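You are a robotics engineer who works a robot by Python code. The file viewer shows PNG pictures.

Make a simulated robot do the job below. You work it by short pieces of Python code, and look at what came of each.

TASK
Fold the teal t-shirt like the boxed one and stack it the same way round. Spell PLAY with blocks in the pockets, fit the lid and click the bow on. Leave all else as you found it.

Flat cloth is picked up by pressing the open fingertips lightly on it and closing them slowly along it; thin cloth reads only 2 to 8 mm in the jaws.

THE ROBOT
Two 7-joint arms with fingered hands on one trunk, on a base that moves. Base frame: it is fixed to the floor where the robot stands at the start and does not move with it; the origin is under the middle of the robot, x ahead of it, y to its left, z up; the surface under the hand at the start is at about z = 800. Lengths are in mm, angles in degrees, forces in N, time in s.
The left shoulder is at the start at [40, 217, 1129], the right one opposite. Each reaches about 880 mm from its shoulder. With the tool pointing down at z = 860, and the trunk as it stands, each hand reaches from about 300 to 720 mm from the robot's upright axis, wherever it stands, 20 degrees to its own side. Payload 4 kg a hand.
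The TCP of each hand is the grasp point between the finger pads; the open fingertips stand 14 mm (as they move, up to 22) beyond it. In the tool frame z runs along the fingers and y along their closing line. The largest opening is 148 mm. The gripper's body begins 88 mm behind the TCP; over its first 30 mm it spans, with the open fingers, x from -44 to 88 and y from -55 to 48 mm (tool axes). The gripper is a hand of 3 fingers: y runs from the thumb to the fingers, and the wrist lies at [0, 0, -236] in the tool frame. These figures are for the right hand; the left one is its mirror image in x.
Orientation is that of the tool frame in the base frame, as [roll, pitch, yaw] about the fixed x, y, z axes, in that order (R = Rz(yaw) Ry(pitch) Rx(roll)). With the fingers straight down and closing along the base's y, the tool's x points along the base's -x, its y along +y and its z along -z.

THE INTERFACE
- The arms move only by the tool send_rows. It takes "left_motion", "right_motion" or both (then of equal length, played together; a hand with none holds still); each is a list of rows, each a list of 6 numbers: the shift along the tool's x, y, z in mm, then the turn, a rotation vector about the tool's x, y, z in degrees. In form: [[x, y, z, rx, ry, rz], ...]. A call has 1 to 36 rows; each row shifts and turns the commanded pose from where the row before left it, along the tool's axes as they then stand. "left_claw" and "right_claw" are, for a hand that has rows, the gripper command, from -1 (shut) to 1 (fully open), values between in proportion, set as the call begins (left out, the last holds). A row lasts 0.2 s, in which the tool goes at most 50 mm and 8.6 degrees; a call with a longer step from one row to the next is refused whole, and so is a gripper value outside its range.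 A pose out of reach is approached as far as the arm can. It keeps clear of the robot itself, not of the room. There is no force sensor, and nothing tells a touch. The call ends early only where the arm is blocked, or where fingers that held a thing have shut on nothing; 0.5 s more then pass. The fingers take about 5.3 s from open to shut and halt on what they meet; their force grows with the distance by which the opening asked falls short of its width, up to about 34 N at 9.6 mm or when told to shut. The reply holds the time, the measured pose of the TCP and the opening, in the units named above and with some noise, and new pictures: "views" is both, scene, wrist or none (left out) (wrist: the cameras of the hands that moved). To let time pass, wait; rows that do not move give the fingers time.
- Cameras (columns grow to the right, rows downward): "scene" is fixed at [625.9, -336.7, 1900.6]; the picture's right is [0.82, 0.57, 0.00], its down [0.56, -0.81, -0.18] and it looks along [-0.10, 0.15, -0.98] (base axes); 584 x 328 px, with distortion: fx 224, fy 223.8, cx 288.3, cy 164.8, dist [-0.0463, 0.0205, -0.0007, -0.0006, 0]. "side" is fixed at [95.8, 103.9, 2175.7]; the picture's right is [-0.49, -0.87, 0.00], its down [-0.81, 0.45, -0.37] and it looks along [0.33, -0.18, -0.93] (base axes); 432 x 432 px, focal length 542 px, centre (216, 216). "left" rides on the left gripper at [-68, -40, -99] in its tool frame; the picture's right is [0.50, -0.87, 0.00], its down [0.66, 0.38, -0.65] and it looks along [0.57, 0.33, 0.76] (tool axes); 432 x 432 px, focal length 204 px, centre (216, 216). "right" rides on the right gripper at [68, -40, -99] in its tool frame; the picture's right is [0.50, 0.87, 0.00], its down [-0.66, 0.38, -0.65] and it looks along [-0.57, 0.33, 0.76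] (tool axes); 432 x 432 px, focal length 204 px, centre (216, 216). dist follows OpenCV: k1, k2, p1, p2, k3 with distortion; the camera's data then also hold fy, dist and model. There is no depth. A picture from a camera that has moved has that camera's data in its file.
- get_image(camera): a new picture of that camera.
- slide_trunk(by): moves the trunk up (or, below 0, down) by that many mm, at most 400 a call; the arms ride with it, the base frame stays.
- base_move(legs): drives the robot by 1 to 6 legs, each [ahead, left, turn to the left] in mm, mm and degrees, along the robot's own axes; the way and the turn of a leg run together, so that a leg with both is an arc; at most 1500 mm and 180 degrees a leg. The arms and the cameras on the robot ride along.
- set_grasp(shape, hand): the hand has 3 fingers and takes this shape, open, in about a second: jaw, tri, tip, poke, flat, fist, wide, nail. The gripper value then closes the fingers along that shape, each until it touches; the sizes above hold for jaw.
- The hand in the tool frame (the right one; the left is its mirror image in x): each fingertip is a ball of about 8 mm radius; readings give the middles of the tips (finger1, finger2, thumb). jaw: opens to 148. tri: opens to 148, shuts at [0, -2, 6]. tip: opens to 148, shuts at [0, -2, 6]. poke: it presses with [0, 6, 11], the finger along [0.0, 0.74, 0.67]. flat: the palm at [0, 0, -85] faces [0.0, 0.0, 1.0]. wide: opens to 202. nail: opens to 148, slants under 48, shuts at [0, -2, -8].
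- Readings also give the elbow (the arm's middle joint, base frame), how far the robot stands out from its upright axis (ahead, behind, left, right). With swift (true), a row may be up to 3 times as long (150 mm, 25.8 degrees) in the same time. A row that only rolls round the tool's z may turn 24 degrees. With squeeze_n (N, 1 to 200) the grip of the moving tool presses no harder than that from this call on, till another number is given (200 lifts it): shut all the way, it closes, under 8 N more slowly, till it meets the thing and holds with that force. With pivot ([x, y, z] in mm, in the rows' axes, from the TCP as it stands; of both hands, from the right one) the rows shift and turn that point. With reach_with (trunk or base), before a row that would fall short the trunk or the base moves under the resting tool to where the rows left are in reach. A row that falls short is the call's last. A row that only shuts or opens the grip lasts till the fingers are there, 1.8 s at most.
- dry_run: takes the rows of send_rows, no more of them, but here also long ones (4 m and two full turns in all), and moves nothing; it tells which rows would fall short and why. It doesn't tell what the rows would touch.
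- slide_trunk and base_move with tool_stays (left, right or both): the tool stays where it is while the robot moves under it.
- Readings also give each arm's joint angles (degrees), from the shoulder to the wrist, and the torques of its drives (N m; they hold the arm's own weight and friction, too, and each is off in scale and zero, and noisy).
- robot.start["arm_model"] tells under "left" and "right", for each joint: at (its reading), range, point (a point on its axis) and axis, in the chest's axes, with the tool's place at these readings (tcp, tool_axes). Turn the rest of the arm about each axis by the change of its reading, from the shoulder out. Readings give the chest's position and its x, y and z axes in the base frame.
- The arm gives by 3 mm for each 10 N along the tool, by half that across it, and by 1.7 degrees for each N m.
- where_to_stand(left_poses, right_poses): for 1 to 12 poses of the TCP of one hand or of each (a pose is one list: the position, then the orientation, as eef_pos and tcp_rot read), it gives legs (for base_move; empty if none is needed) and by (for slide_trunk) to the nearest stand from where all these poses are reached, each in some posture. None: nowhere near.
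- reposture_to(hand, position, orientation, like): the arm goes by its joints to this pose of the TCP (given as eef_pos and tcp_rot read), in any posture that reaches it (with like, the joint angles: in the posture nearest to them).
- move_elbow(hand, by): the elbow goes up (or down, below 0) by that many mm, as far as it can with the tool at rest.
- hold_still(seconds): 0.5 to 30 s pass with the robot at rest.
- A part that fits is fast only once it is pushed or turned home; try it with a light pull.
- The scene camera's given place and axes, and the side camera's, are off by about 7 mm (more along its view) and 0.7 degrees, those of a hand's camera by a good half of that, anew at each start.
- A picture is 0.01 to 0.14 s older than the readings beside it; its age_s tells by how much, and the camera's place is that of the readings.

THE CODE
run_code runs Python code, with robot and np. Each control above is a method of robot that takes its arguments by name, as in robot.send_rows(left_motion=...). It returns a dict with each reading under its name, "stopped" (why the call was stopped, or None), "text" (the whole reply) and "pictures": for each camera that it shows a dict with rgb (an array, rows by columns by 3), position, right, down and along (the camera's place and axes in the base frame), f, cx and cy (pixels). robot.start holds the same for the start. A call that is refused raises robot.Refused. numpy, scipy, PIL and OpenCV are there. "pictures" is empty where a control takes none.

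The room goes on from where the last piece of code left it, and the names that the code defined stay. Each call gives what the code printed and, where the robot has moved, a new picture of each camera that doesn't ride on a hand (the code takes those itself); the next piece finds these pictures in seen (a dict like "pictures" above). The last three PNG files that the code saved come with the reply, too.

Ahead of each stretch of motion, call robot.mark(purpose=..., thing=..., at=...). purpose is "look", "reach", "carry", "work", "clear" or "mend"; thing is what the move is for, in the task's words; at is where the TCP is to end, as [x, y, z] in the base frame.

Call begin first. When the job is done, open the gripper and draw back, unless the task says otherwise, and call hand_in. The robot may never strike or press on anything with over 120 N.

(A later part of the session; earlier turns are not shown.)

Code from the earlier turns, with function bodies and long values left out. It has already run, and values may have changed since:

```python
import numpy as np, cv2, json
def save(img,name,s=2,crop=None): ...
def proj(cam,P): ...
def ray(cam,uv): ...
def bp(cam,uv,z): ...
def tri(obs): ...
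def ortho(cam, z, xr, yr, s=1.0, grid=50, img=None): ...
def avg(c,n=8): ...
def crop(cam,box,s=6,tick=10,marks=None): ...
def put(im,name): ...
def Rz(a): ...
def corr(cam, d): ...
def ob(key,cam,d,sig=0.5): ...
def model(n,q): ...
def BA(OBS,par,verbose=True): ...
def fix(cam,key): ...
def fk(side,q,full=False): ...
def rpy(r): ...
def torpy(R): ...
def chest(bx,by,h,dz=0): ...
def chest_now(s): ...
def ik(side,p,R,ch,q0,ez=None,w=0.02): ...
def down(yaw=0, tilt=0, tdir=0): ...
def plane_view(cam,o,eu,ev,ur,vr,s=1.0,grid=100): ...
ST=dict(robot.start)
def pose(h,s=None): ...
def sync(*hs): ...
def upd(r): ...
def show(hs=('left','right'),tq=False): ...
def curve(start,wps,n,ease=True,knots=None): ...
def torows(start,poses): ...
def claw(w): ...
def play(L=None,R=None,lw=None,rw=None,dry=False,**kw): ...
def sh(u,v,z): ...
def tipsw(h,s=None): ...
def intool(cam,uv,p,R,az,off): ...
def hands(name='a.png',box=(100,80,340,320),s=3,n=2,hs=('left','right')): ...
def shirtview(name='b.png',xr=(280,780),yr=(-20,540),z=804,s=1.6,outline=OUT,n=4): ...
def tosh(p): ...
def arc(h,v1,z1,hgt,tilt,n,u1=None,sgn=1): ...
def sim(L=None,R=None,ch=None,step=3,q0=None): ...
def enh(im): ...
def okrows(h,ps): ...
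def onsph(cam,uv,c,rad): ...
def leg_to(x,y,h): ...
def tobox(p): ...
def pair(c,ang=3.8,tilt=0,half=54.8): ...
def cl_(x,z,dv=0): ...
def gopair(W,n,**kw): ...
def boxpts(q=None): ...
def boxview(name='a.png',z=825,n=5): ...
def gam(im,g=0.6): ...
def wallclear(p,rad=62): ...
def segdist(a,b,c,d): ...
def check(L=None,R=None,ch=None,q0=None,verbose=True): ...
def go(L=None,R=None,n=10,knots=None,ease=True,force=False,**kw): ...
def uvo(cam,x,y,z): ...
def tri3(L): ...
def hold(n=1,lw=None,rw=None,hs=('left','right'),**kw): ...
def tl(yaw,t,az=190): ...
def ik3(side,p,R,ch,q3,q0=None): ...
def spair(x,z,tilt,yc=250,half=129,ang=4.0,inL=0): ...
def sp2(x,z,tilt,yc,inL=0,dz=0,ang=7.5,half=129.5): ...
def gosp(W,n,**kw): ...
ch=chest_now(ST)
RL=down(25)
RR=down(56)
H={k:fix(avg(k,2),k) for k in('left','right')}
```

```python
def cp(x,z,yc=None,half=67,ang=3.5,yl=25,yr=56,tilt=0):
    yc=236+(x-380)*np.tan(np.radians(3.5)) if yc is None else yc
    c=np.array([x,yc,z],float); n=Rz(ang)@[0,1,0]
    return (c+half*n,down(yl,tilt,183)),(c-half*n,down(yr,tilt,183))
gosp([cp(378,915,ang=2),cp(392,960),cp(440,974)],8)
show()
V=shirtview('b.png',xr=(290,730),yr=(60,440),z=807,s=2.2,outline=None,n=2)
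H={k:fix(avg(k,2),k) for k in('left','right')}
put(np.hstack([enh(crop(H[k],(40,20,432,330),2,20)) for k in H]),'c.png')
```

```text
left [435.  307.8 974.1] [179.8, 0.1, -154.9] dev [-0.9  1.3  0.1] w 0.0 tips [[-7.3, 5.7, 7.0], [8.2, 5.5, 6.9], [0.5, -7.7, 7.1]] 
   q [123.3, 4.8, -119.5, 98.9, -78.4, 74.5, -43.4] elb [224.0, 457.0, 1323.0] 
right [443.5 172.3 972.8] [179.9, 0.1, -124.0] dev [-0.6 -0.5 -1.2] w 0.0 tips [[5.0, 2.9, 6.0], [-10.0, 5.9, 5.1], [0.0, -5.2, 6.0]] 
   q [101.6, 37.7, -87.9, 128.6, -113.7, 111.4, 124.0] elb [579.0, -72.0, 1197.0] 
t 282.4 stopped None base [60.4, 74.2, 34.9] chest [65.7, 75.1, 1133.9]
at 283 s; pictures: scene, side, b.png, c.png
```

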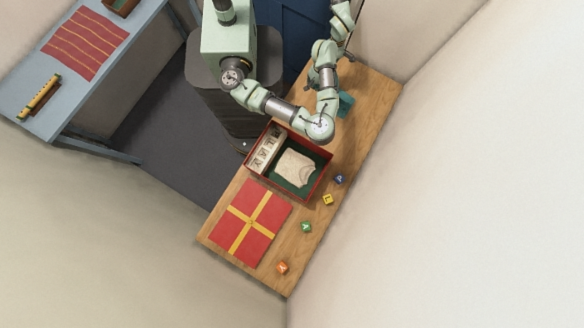

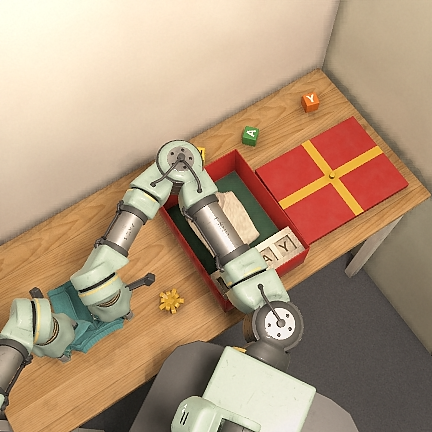

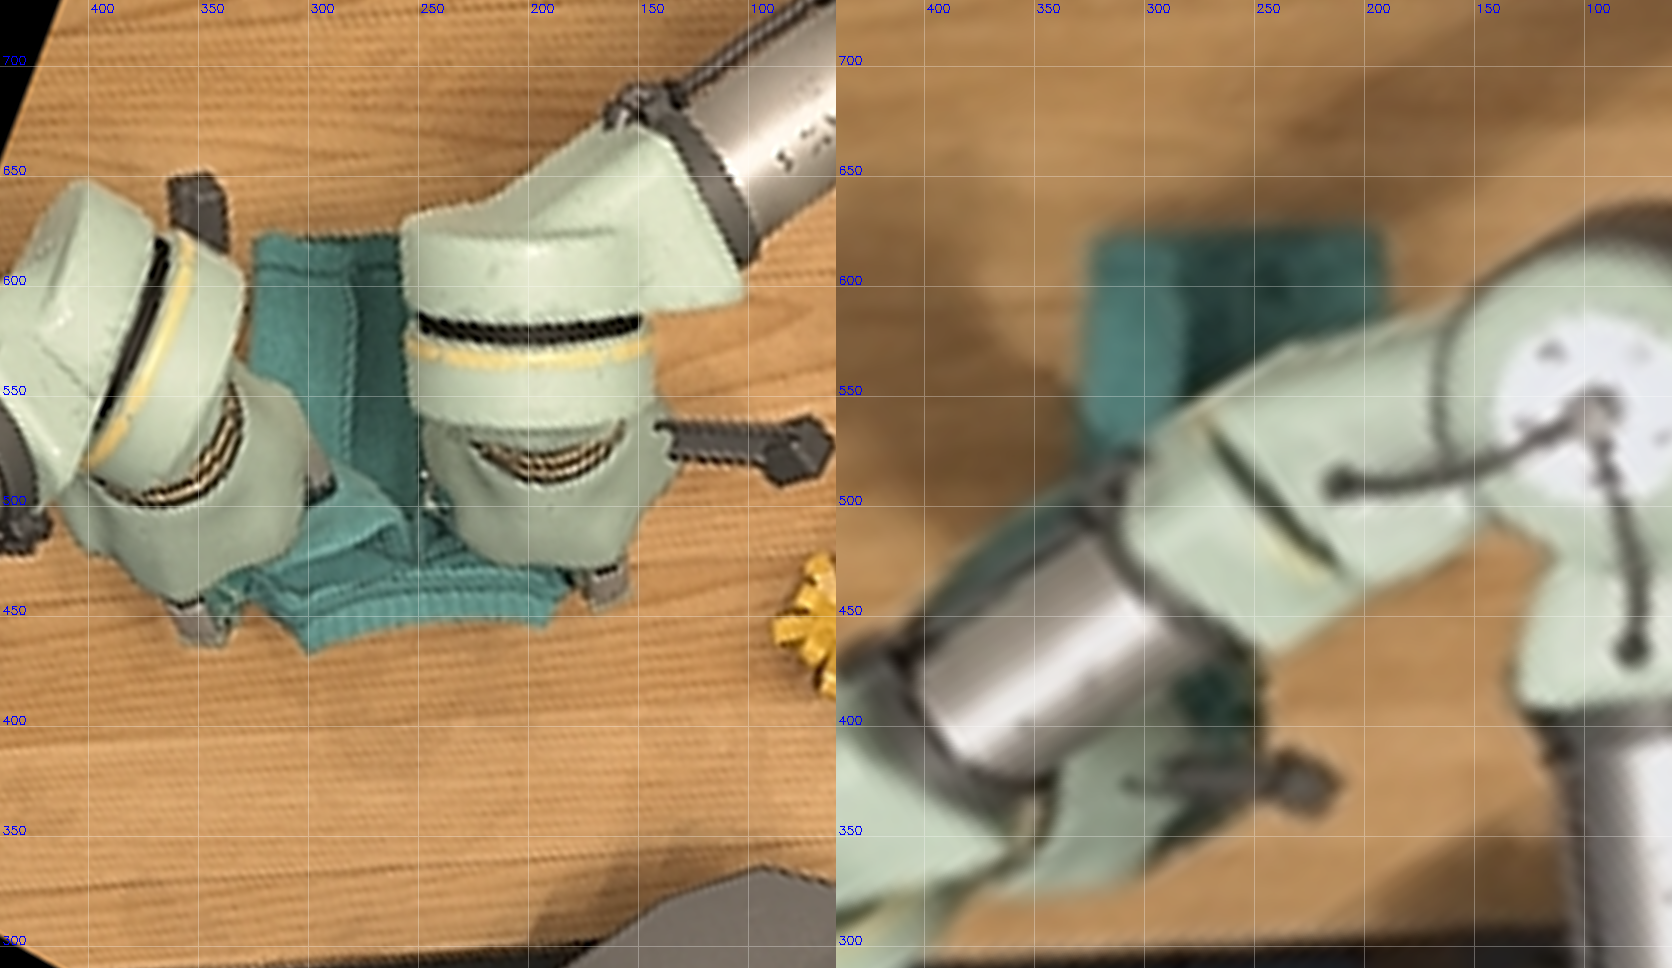

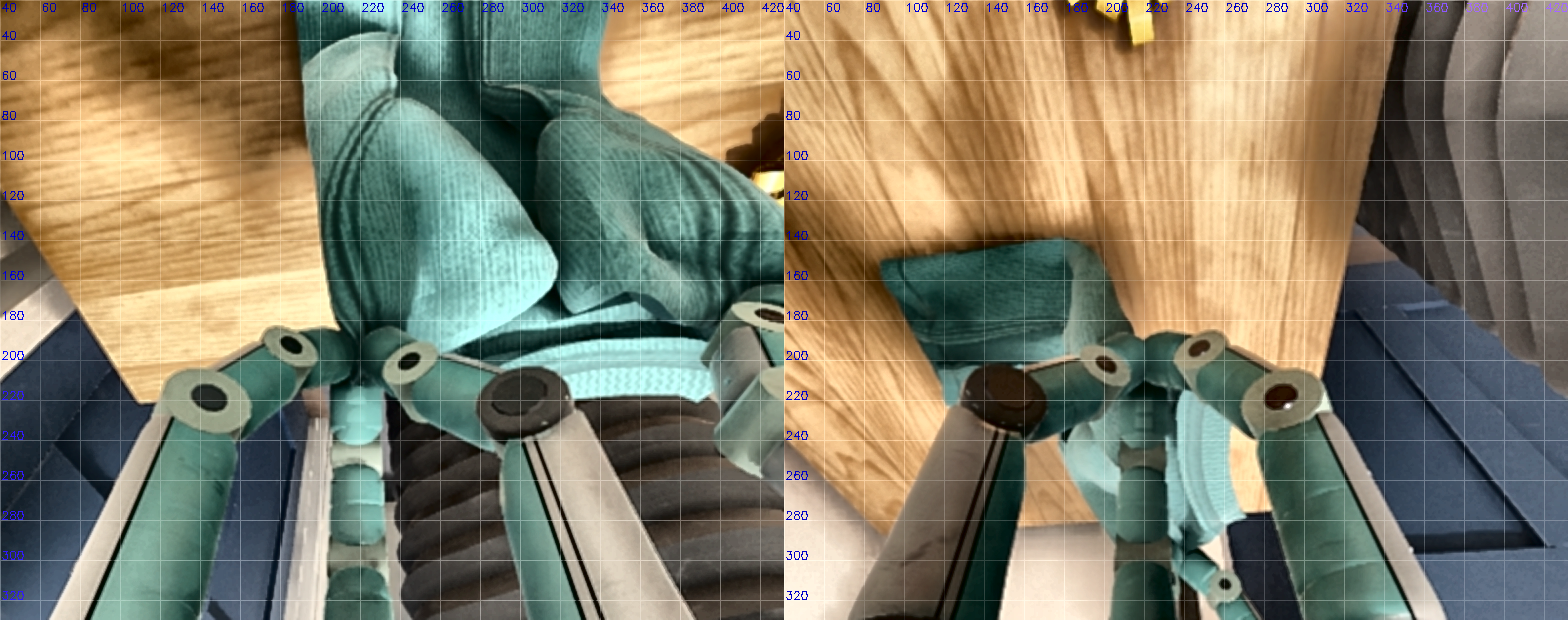

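```python
W=[cp(500,968,246,yl=70,yr=40),cp(555,935,251,yl=115,yr=22),cp(590,880,254,yl=150,yr=8),cp(600,836,255,yl=165,yr=2)]
W[-2]=((W[-2][0][0],down(150,8,183)),W[-2][1]); W[-1]=((W[-1][0][0],down(165,8,183)),W[-1][1])
gosp(W,12,dry=True)
```

```text
check: wall 84 arm-arm 134 err 0.0 elbow z 1101 joint margin 8 {'left': ([103, -15, -136, 55, -67, 62, 78], [317, 377, 1189]), 'right': ([84, 41, -92, 97, -127, 102, 148], [583, -89, 1101])}
DRY every row is in reach
left fingertips at the last pose, as now bent (base frame): [[587.0, 319.0, 828.0], [603.0, 315.0, 830.0], [599.0, 331.0, 830.0]]
right fingertips at the last pose, as now bent (base frame): [[598.0, 191.0, 830.0], [613.0, 195.0, 831.0], [604.0, 182.0, 830.0]]
at 283 s; pictures: scene, side
```

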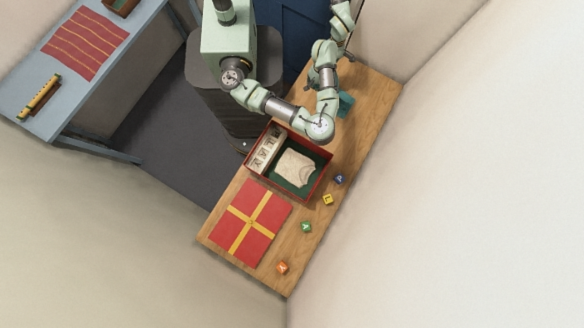

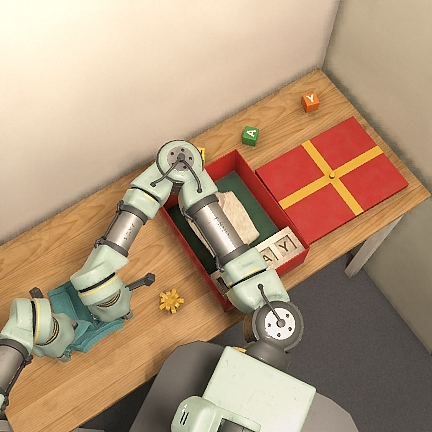

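```python
gosp(W,12)
show()
V=shirtview('b.png',xr=(400,700),yr=(110,400),z=815,s=3,outline=None,n=2)
H={k:fix(avg(k,2),k) for k in('left','right')}
put(np.hstack([enh(crop(H[k],(0,20,432,380),2,20)) for k in H]),'c.png')
```

```text
left [596.3 323.3 836.3] [-177.4, -7.7, -15.2] dev [0.4 1.4 0.3] w 0.0 tips [[-7.3, 5.7, 7.0], [5.7, 6.5, 6.7], [0.5, -7.7, 7.1]] 
   q [100.1, -10.6, -125.1, 58.2, -83.2, 68.5, 82.3] elb [310.0, 401.0, 1174.0] 
right [603.2 188.4 835.1] [179.8, -0.2, -177.8] dev [-0.9  0.3 -0.9] w 0.0 tips [[5.8, 3.0, 6.1], [-10.0, 5.9, 5.1], [0.0, -4.7, 7.0]] 
   q [84.1, 41.3, -91.1, 99.0, -127.5, 103.2, 148.5] elb [583.0, -92.0, 1098.0] 
t 287.7 stopped None base [60.4, 74.2, 34.9] chest [66.7, 74.7, 1127.5]
at 288 s; pictures: scene, side, b.png, c.png
```

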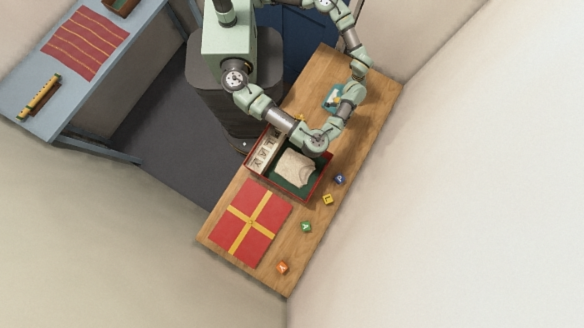

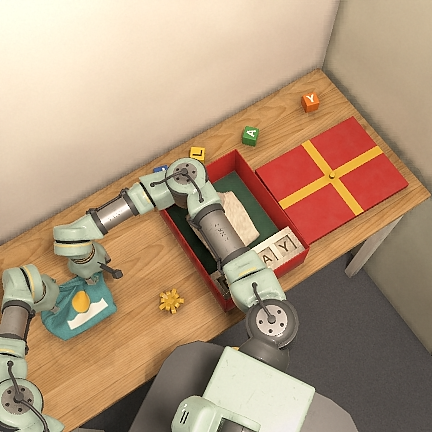

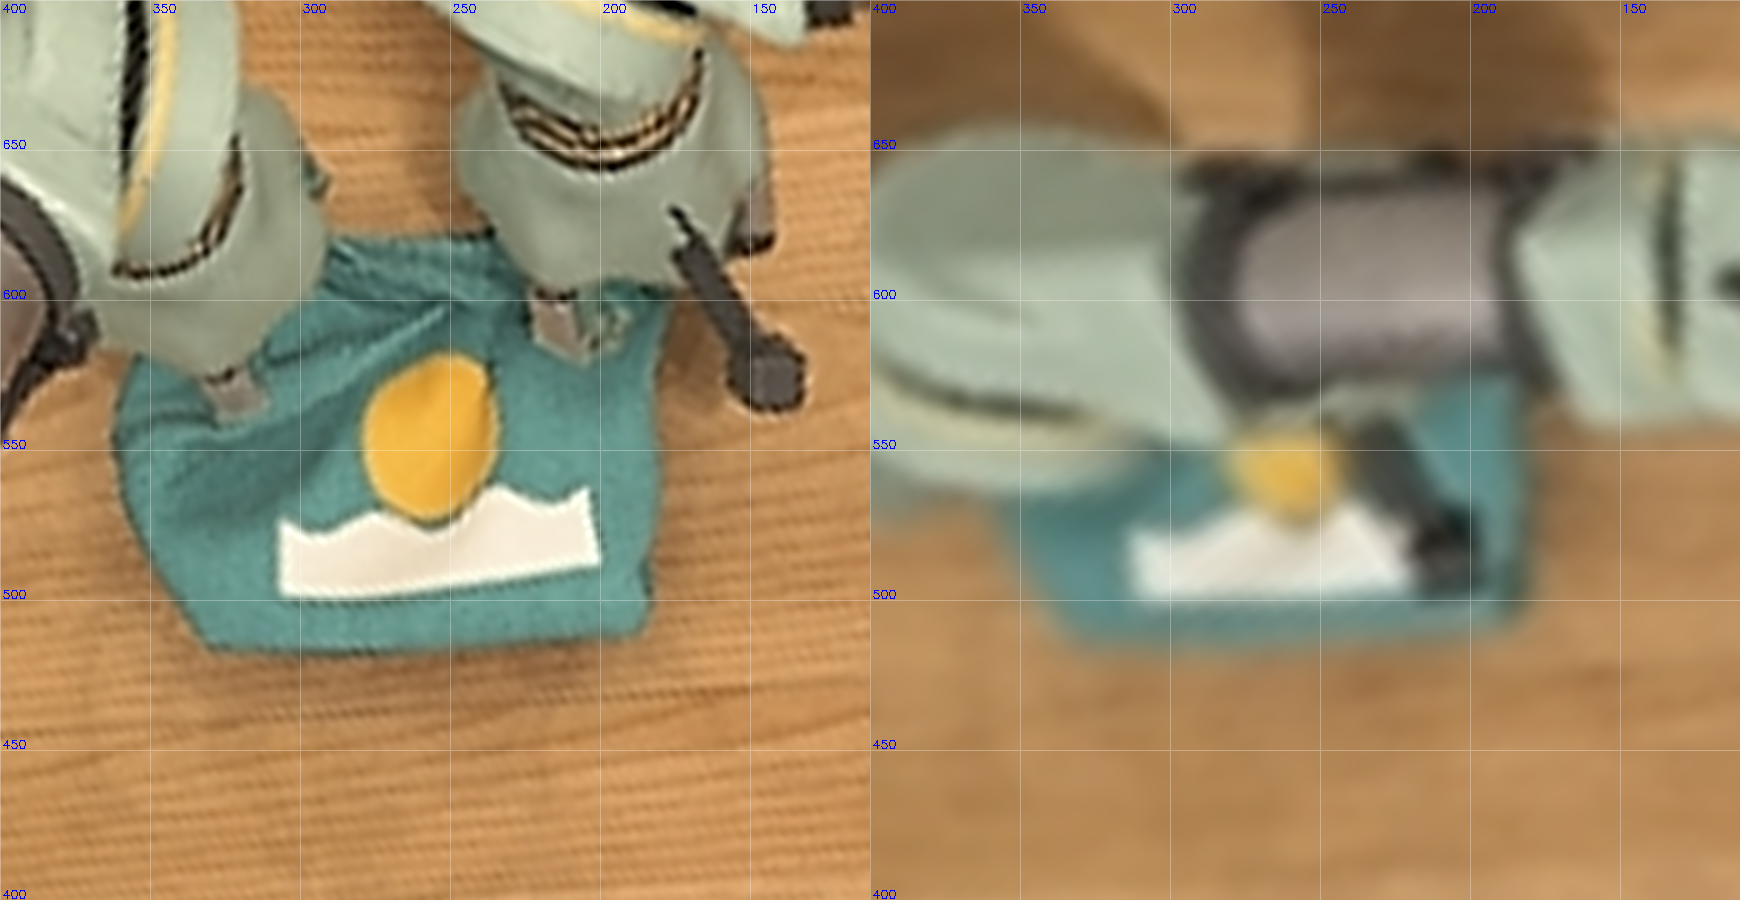

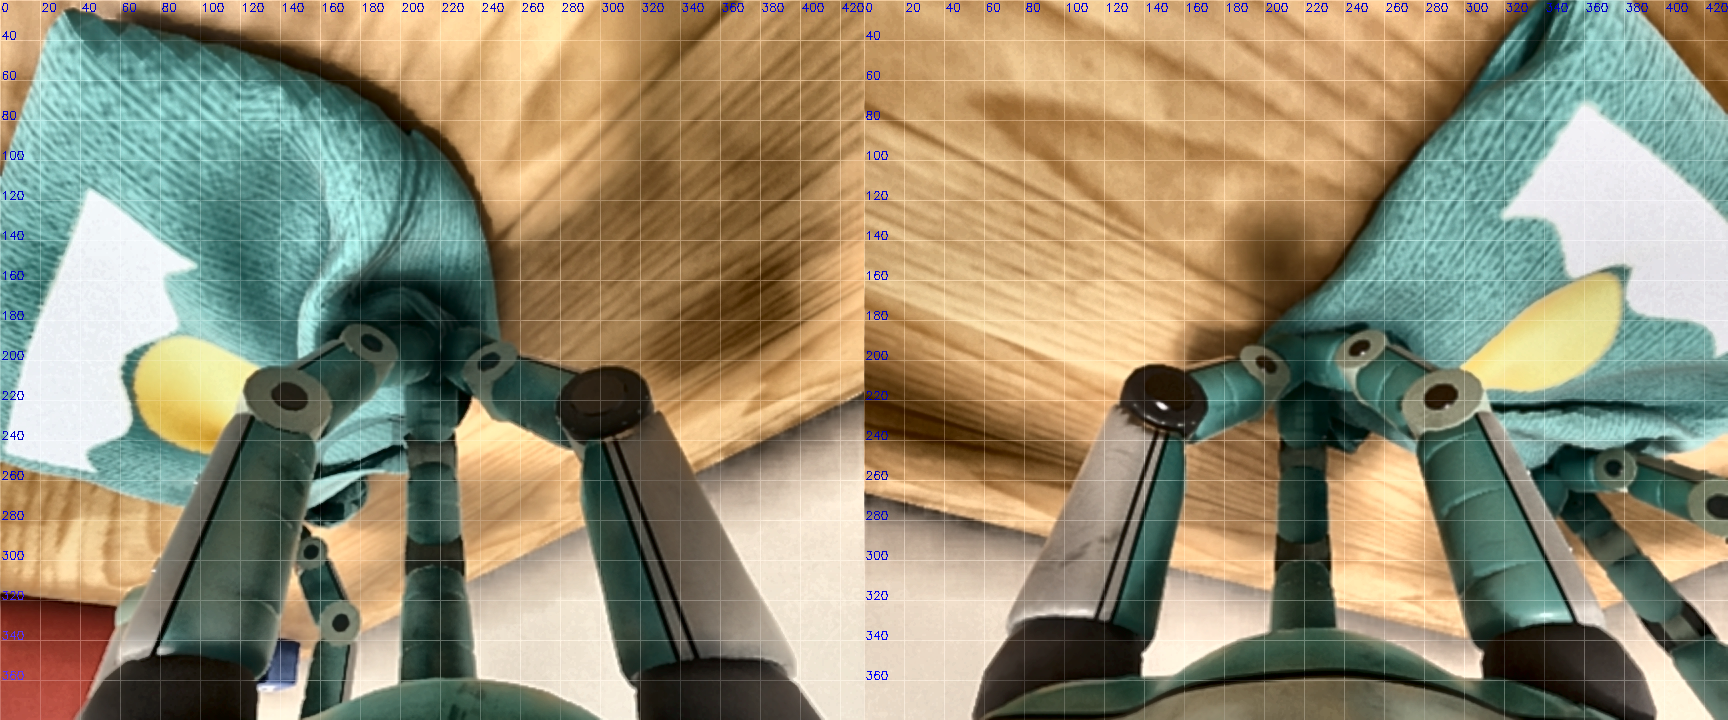

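```python
robot.mark(purpose='mend',thing='teal t-shirt half fold',at=[440,175,965])
W=[cp(585,885,254,yl=120,yr=12),cp(548,940,251,yl=70,yr=24),cp(495,972,246,yl=30,yr=36),cp(440,968,241,yl=20,yr=44)]
gosp(W,12)
show()
H={k:fix(avg(k,2),k) for k in('left','right')}
put(np.hstack([enh(crop(H[k],(0,0,432,340),2,20)) for k in H]),'c.png')
V=shirtview('b.png',xr=(400,700),yr=(110,400),z=810,s=3,outline=None,n=2)
```

```text
left [435.7 308.7 967.9] [-179.9, 0.0, -160.0] dev [-0.2  0.8 -0.1] w 0.0 tips [[-7.3, 7.1, 7.0], [5.7, 5.9, 5.9], [0.5, -7.7, 7.1]] 
   q [118.7, 7.2, -113.3, 98.7, -86.2, 81.4, -47.9] elb [226.0, 476.0, 1294.0] 
right [443.6 174.  966.7] [179.6, -0.2, -136.2] dev [-0.5 -0.1 -1.3] w 0.0 tips [[4.9, 3.7, 6.2], [-10.0, 5.9, 5.1], [0.0, -4.7, 7.0]] 
   q [100.3, 37.5, -86.3, 128.0, -114.5, 113.0, 135.3] elb [580.0, -70.0, 1185.0] 
t 293.7 stopped None base [60.4, 74.2, 34.9] chest [65.9, 75.0, 1127.6]
at 294 s; pictures: scene, side, c.png, b.png
```

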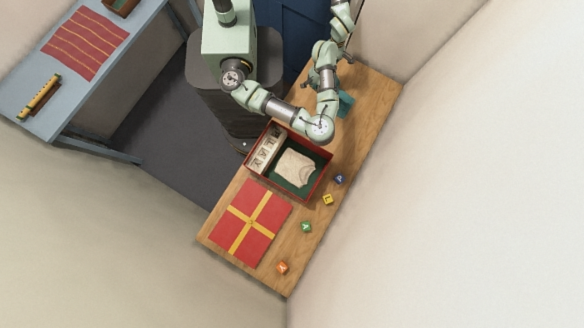

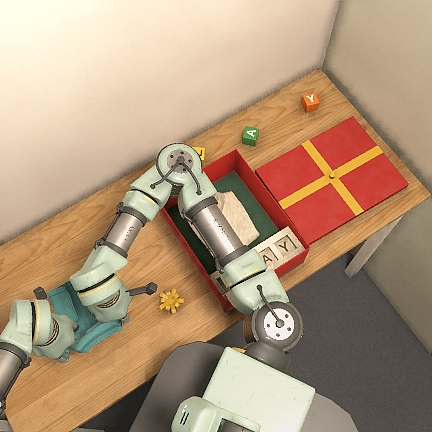

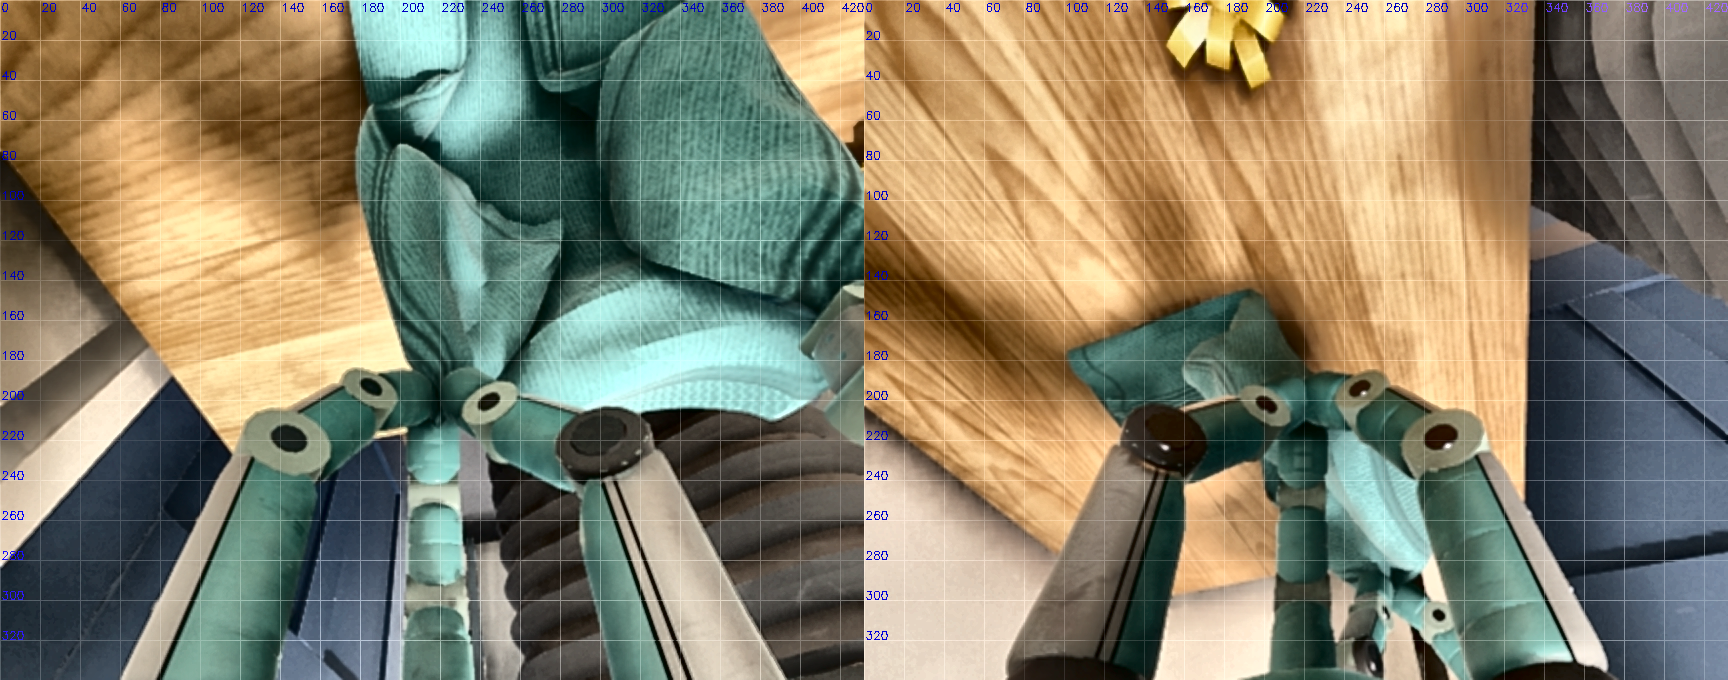

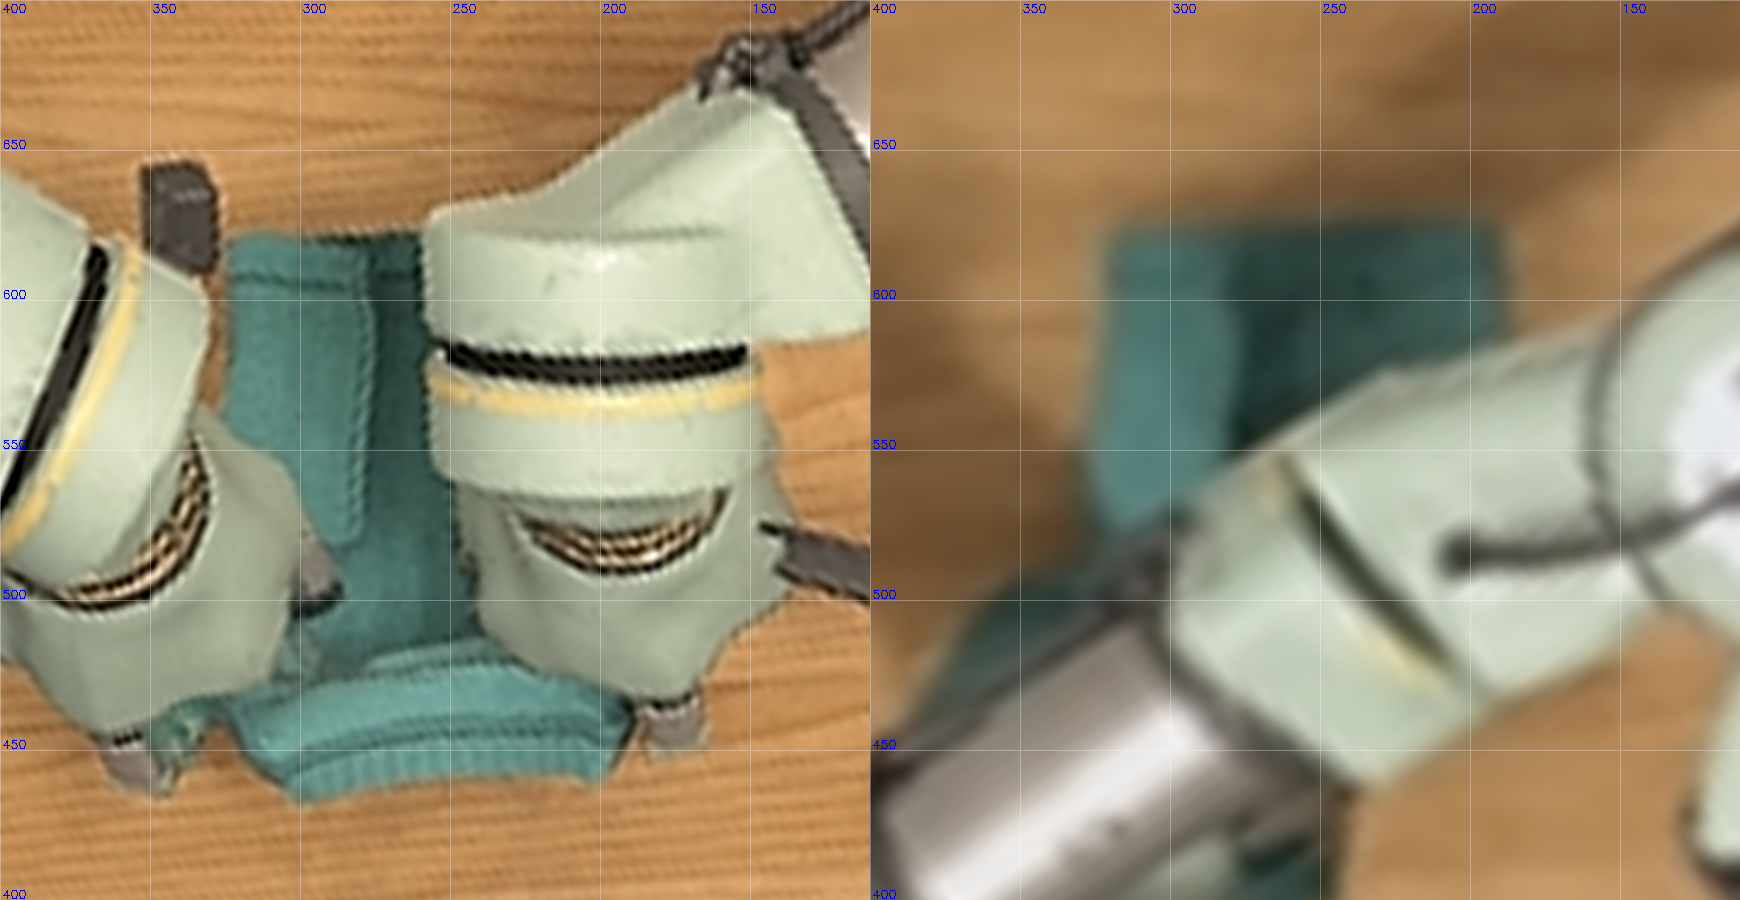

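```python
W=[cp(418,950,239,yl=2,yr=50),cp(400,925,238,yl=-10,yr=54)]
gosp(W,6)
show()
H={k:fix(avg(k,2),k) for k in('left','right')}
put(np.hstack([enh(crop(H[k],(0,0,432,340),2,20)) for k in H]),'c.png')
V=shirtview('b.png',xr=(380,680),yr=(110,400),z=810,s=3,outline=None,n=2)
```

```text
left [395.5 306.4 925.2] [-180.0, -0.3, 170.3] dev [-0.4  1.5  0.2] w 0.0 tips [[-7.3, 7.1, 7.0], [5.7, 5.9, 5.9], [0.5, -7.7, 7.1]] 
   q [116.4, 9.6, -115.7, 109.8, -91.2, 74.7, -66.2] elb [222.0, 492.0, 1280.0] 
right [403.3 172.1 924.6] [179.9, -0.1, -126.1] dev [-0.8  1.  -0.4] w 0.0 tips [[4.9, 3.7, 6.2], [-10.0, 5.9, 5.1], [0.0, -4.7, 7.0]] 
   q [95.2, 33.5, -88.4, 135.2, -119.2, 109.6, 137.6] elb [581.0, -42.0, 1159.0] 
t 295.4 stopped None base [60.4, 74.2, 34.9] chest [65.7, 75.4, 1128.3]
at 297 s; pictures: scene, side, c.png, b.png
```

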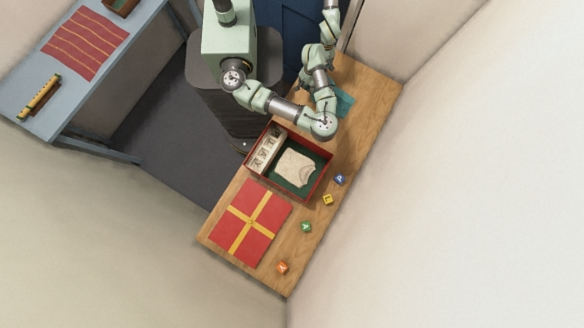

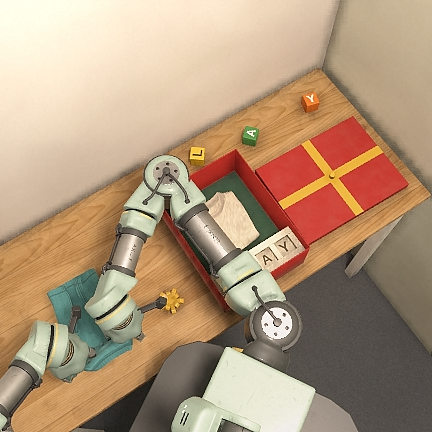

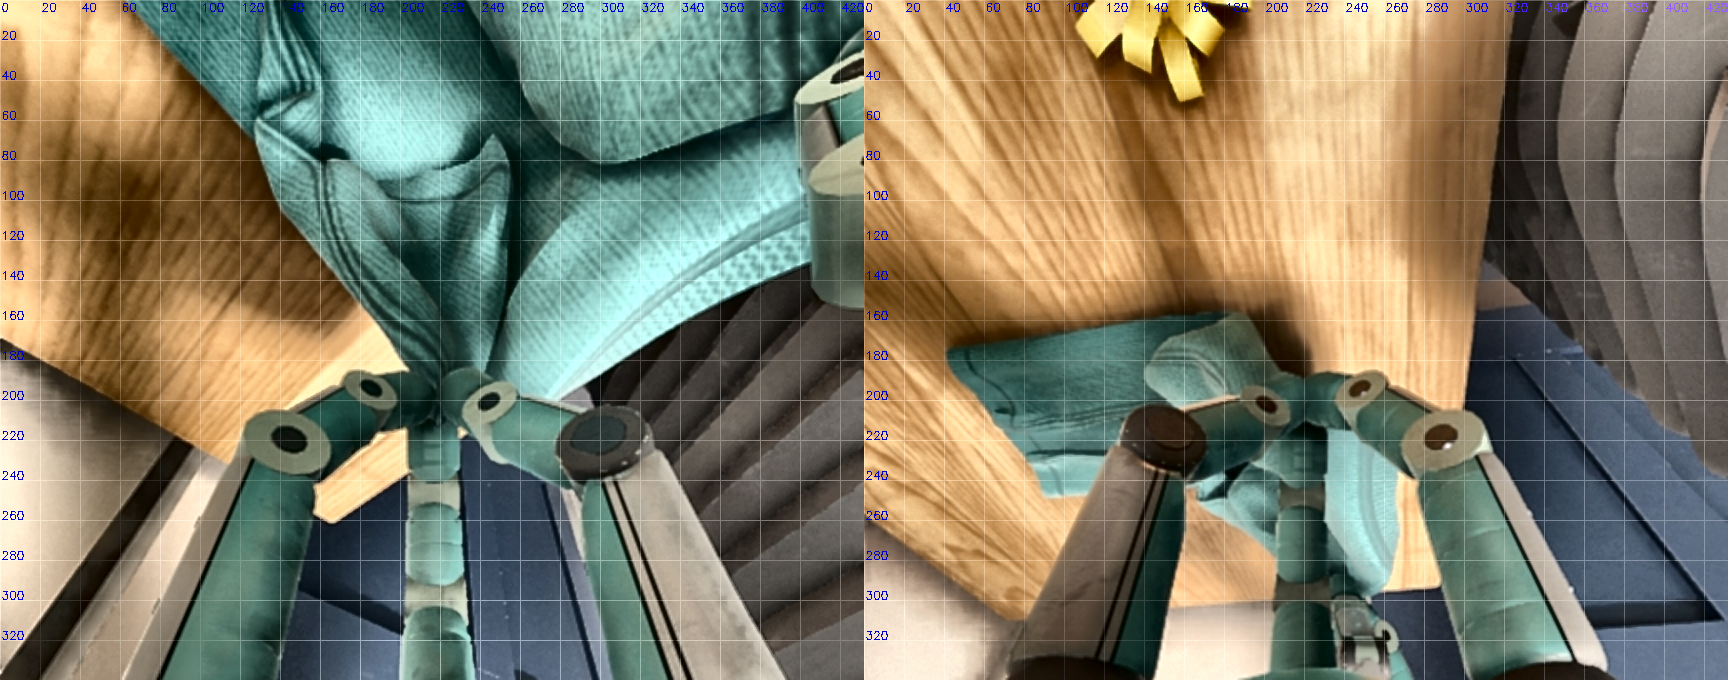

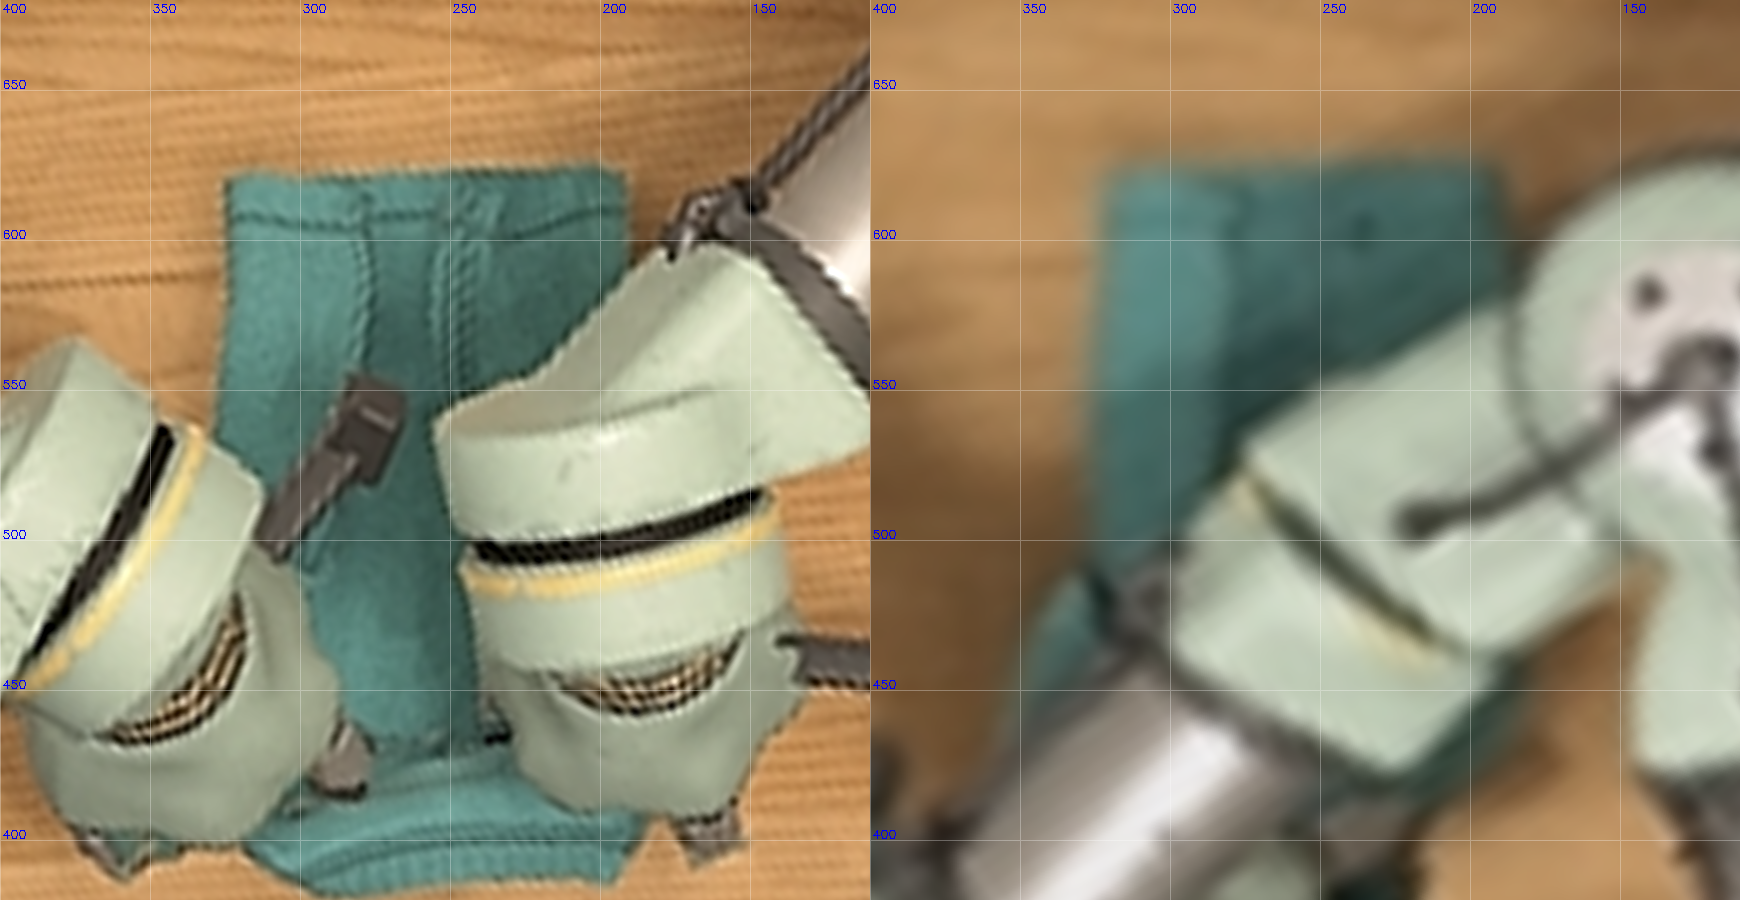

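```python
Hl=fix(avg('left',6),'left')
put(enh(crop(Hl,(60,0,300,210),5,10)),'a.png')
for uv in [(90,22),(128,62),(139,103),(170,145),(160,80),(245,70),(160,50)]:
    print(uv,[np.round(bp(Hl,uv,z)).astype(int).tolist() for z in (810,830,850,870,890)])
Vs=fix(avg('scene',8),'scene')
put(enh(crop(Vs,(305,60,375,130),14,10)),'b.png')
```

```text
(90, 22) [[528, 324, 810], [521, 318, 830], [515, 311, 850], [508, 305, 870], [502, 299, 890]]
(128, 62) [[495, 323, 810], [492, 316, 830], [488, 310, 850], [485, 304, 870], [481, 298, 890]]
(139, 103) [[470, 341, 810], [469, 333, 830], [468, 325, 850], [467, 317, 870], [466, 309, 890]]
(170, 145) [[425, 349, 810], [428, 340, 830], [431, 331, 850], [434, 323, 870], [437, 314, 890]]
(160, 80) [[470, 312, 810], [468, 307, 830], [467, 301, 850], [466, 296, 870], [465, 291, 890]]
(245, 70) [[428, 250, 810], [431, 251, 830], [433, 251, 850], [436, 252, 870], [439, 253, 890]]
(160, 50) [[483, 296, 810], [481, 292, 830], [478, 289, 850], [476, 285, 870], [474, 281, 890]]
at 297 s; pictures: a.png, b.png
```

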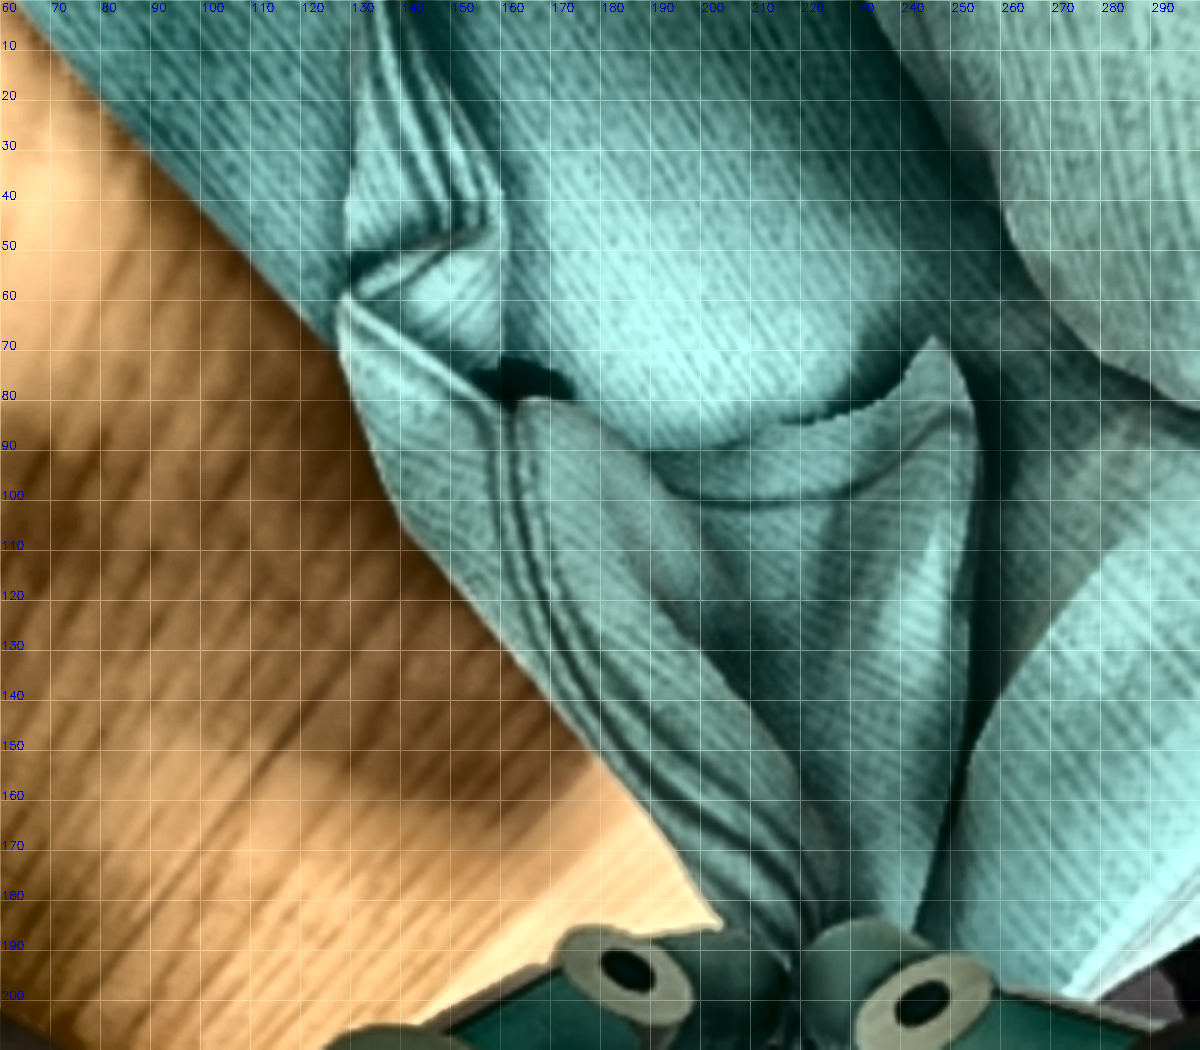

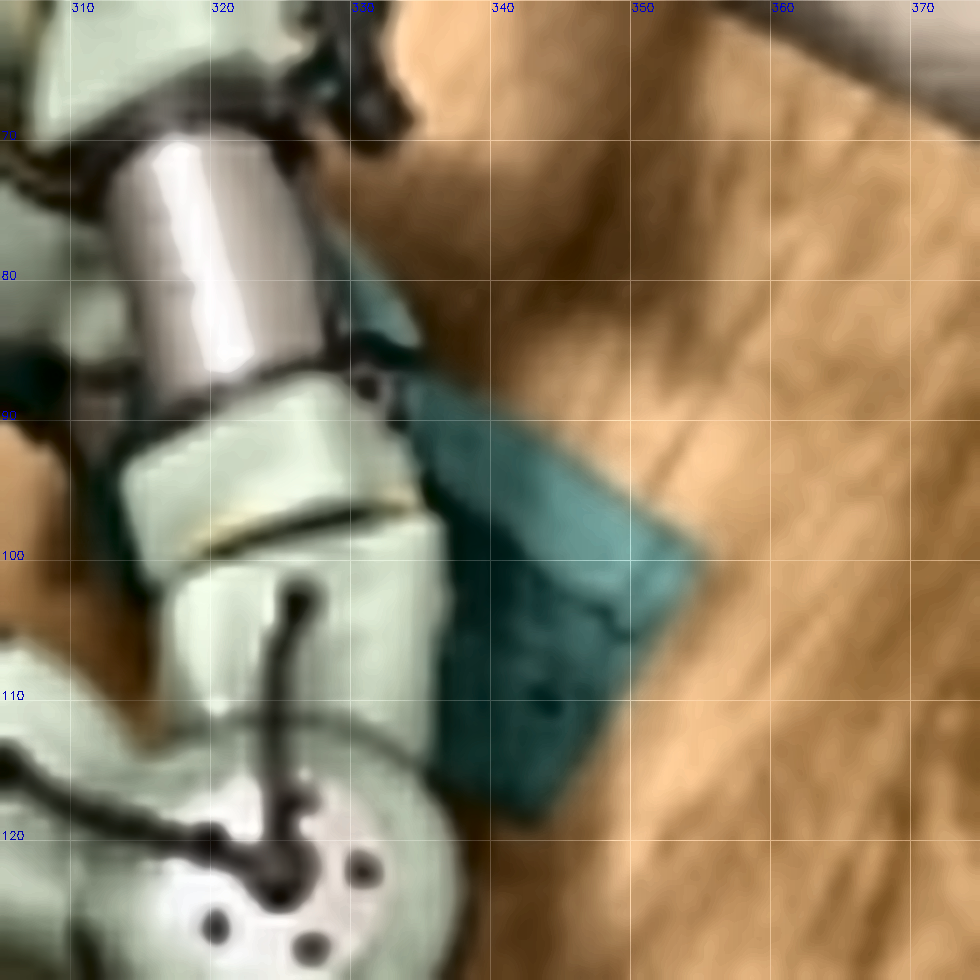

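```python
robot.mark(purpose='work',thing='teal t-shirt half fold',at=[606,188,836])
W=[cp(425,946,240,yl=-10,yr=54),cp(468,951,243,yl=-10,yr=52),cp(530,928,249,yl=-8,yr=50),cp(582,880,253,yl=-5,yr=46),cp(603,838,254,yl=-3,yr=44)]
W[-2]=((W[-2][0][0],down(-5,6,183)),W[-2][1]); W[-1]=((W[-1][0][0],down(-3,9,183)),W[-1][1])
gosp(W,12)
show()
V=shirtview('b.png',xr=(400,700),yr=(110,400),z=815,s=3,outline=None,n=2)
H={k:fix(avg(k,2),k) for k in('left','right')}
put(np.hstack([enh(crop(H[k],(0,20,432,380),2,20)) for k in H]),'c.png')
```

```text
left [598.5 322.1 838.6] [178.9, 9.1, 176.9] dev [-0.4  1.2  0.6] w 0.0 tips [[-7.3, 7.1, 7.0], [5.7, 5.9, 5.9], [0.5, -7.7, 7.1]] 
   q [97.9, -8.8, -119.2, 59.2, -91.7, 71.5, -84.0] elb [307.0, 411.0, 1164.0] 
right [605.8 187.9 837.4] [179.8, 0.1, -135.8] dev [-1.3  0.8 -0.6] w 0.0 tips [[4.9, 3.7, 6.2], [-10.0, 5.9, 5.1], [0.0, -4.7, 7.0]] 
   q [87.8, 41.2, -96.5, 98.7, -123.3, 98.7, 108.4] elb [584.0, -91.0, 1115.0] 
t 300.3 stopped None base [60.4, 74.2, 34.9] chest [66.8, 74.7, 1128.3]
at 303 s; pictures: scene, side, b.png, c.png
```

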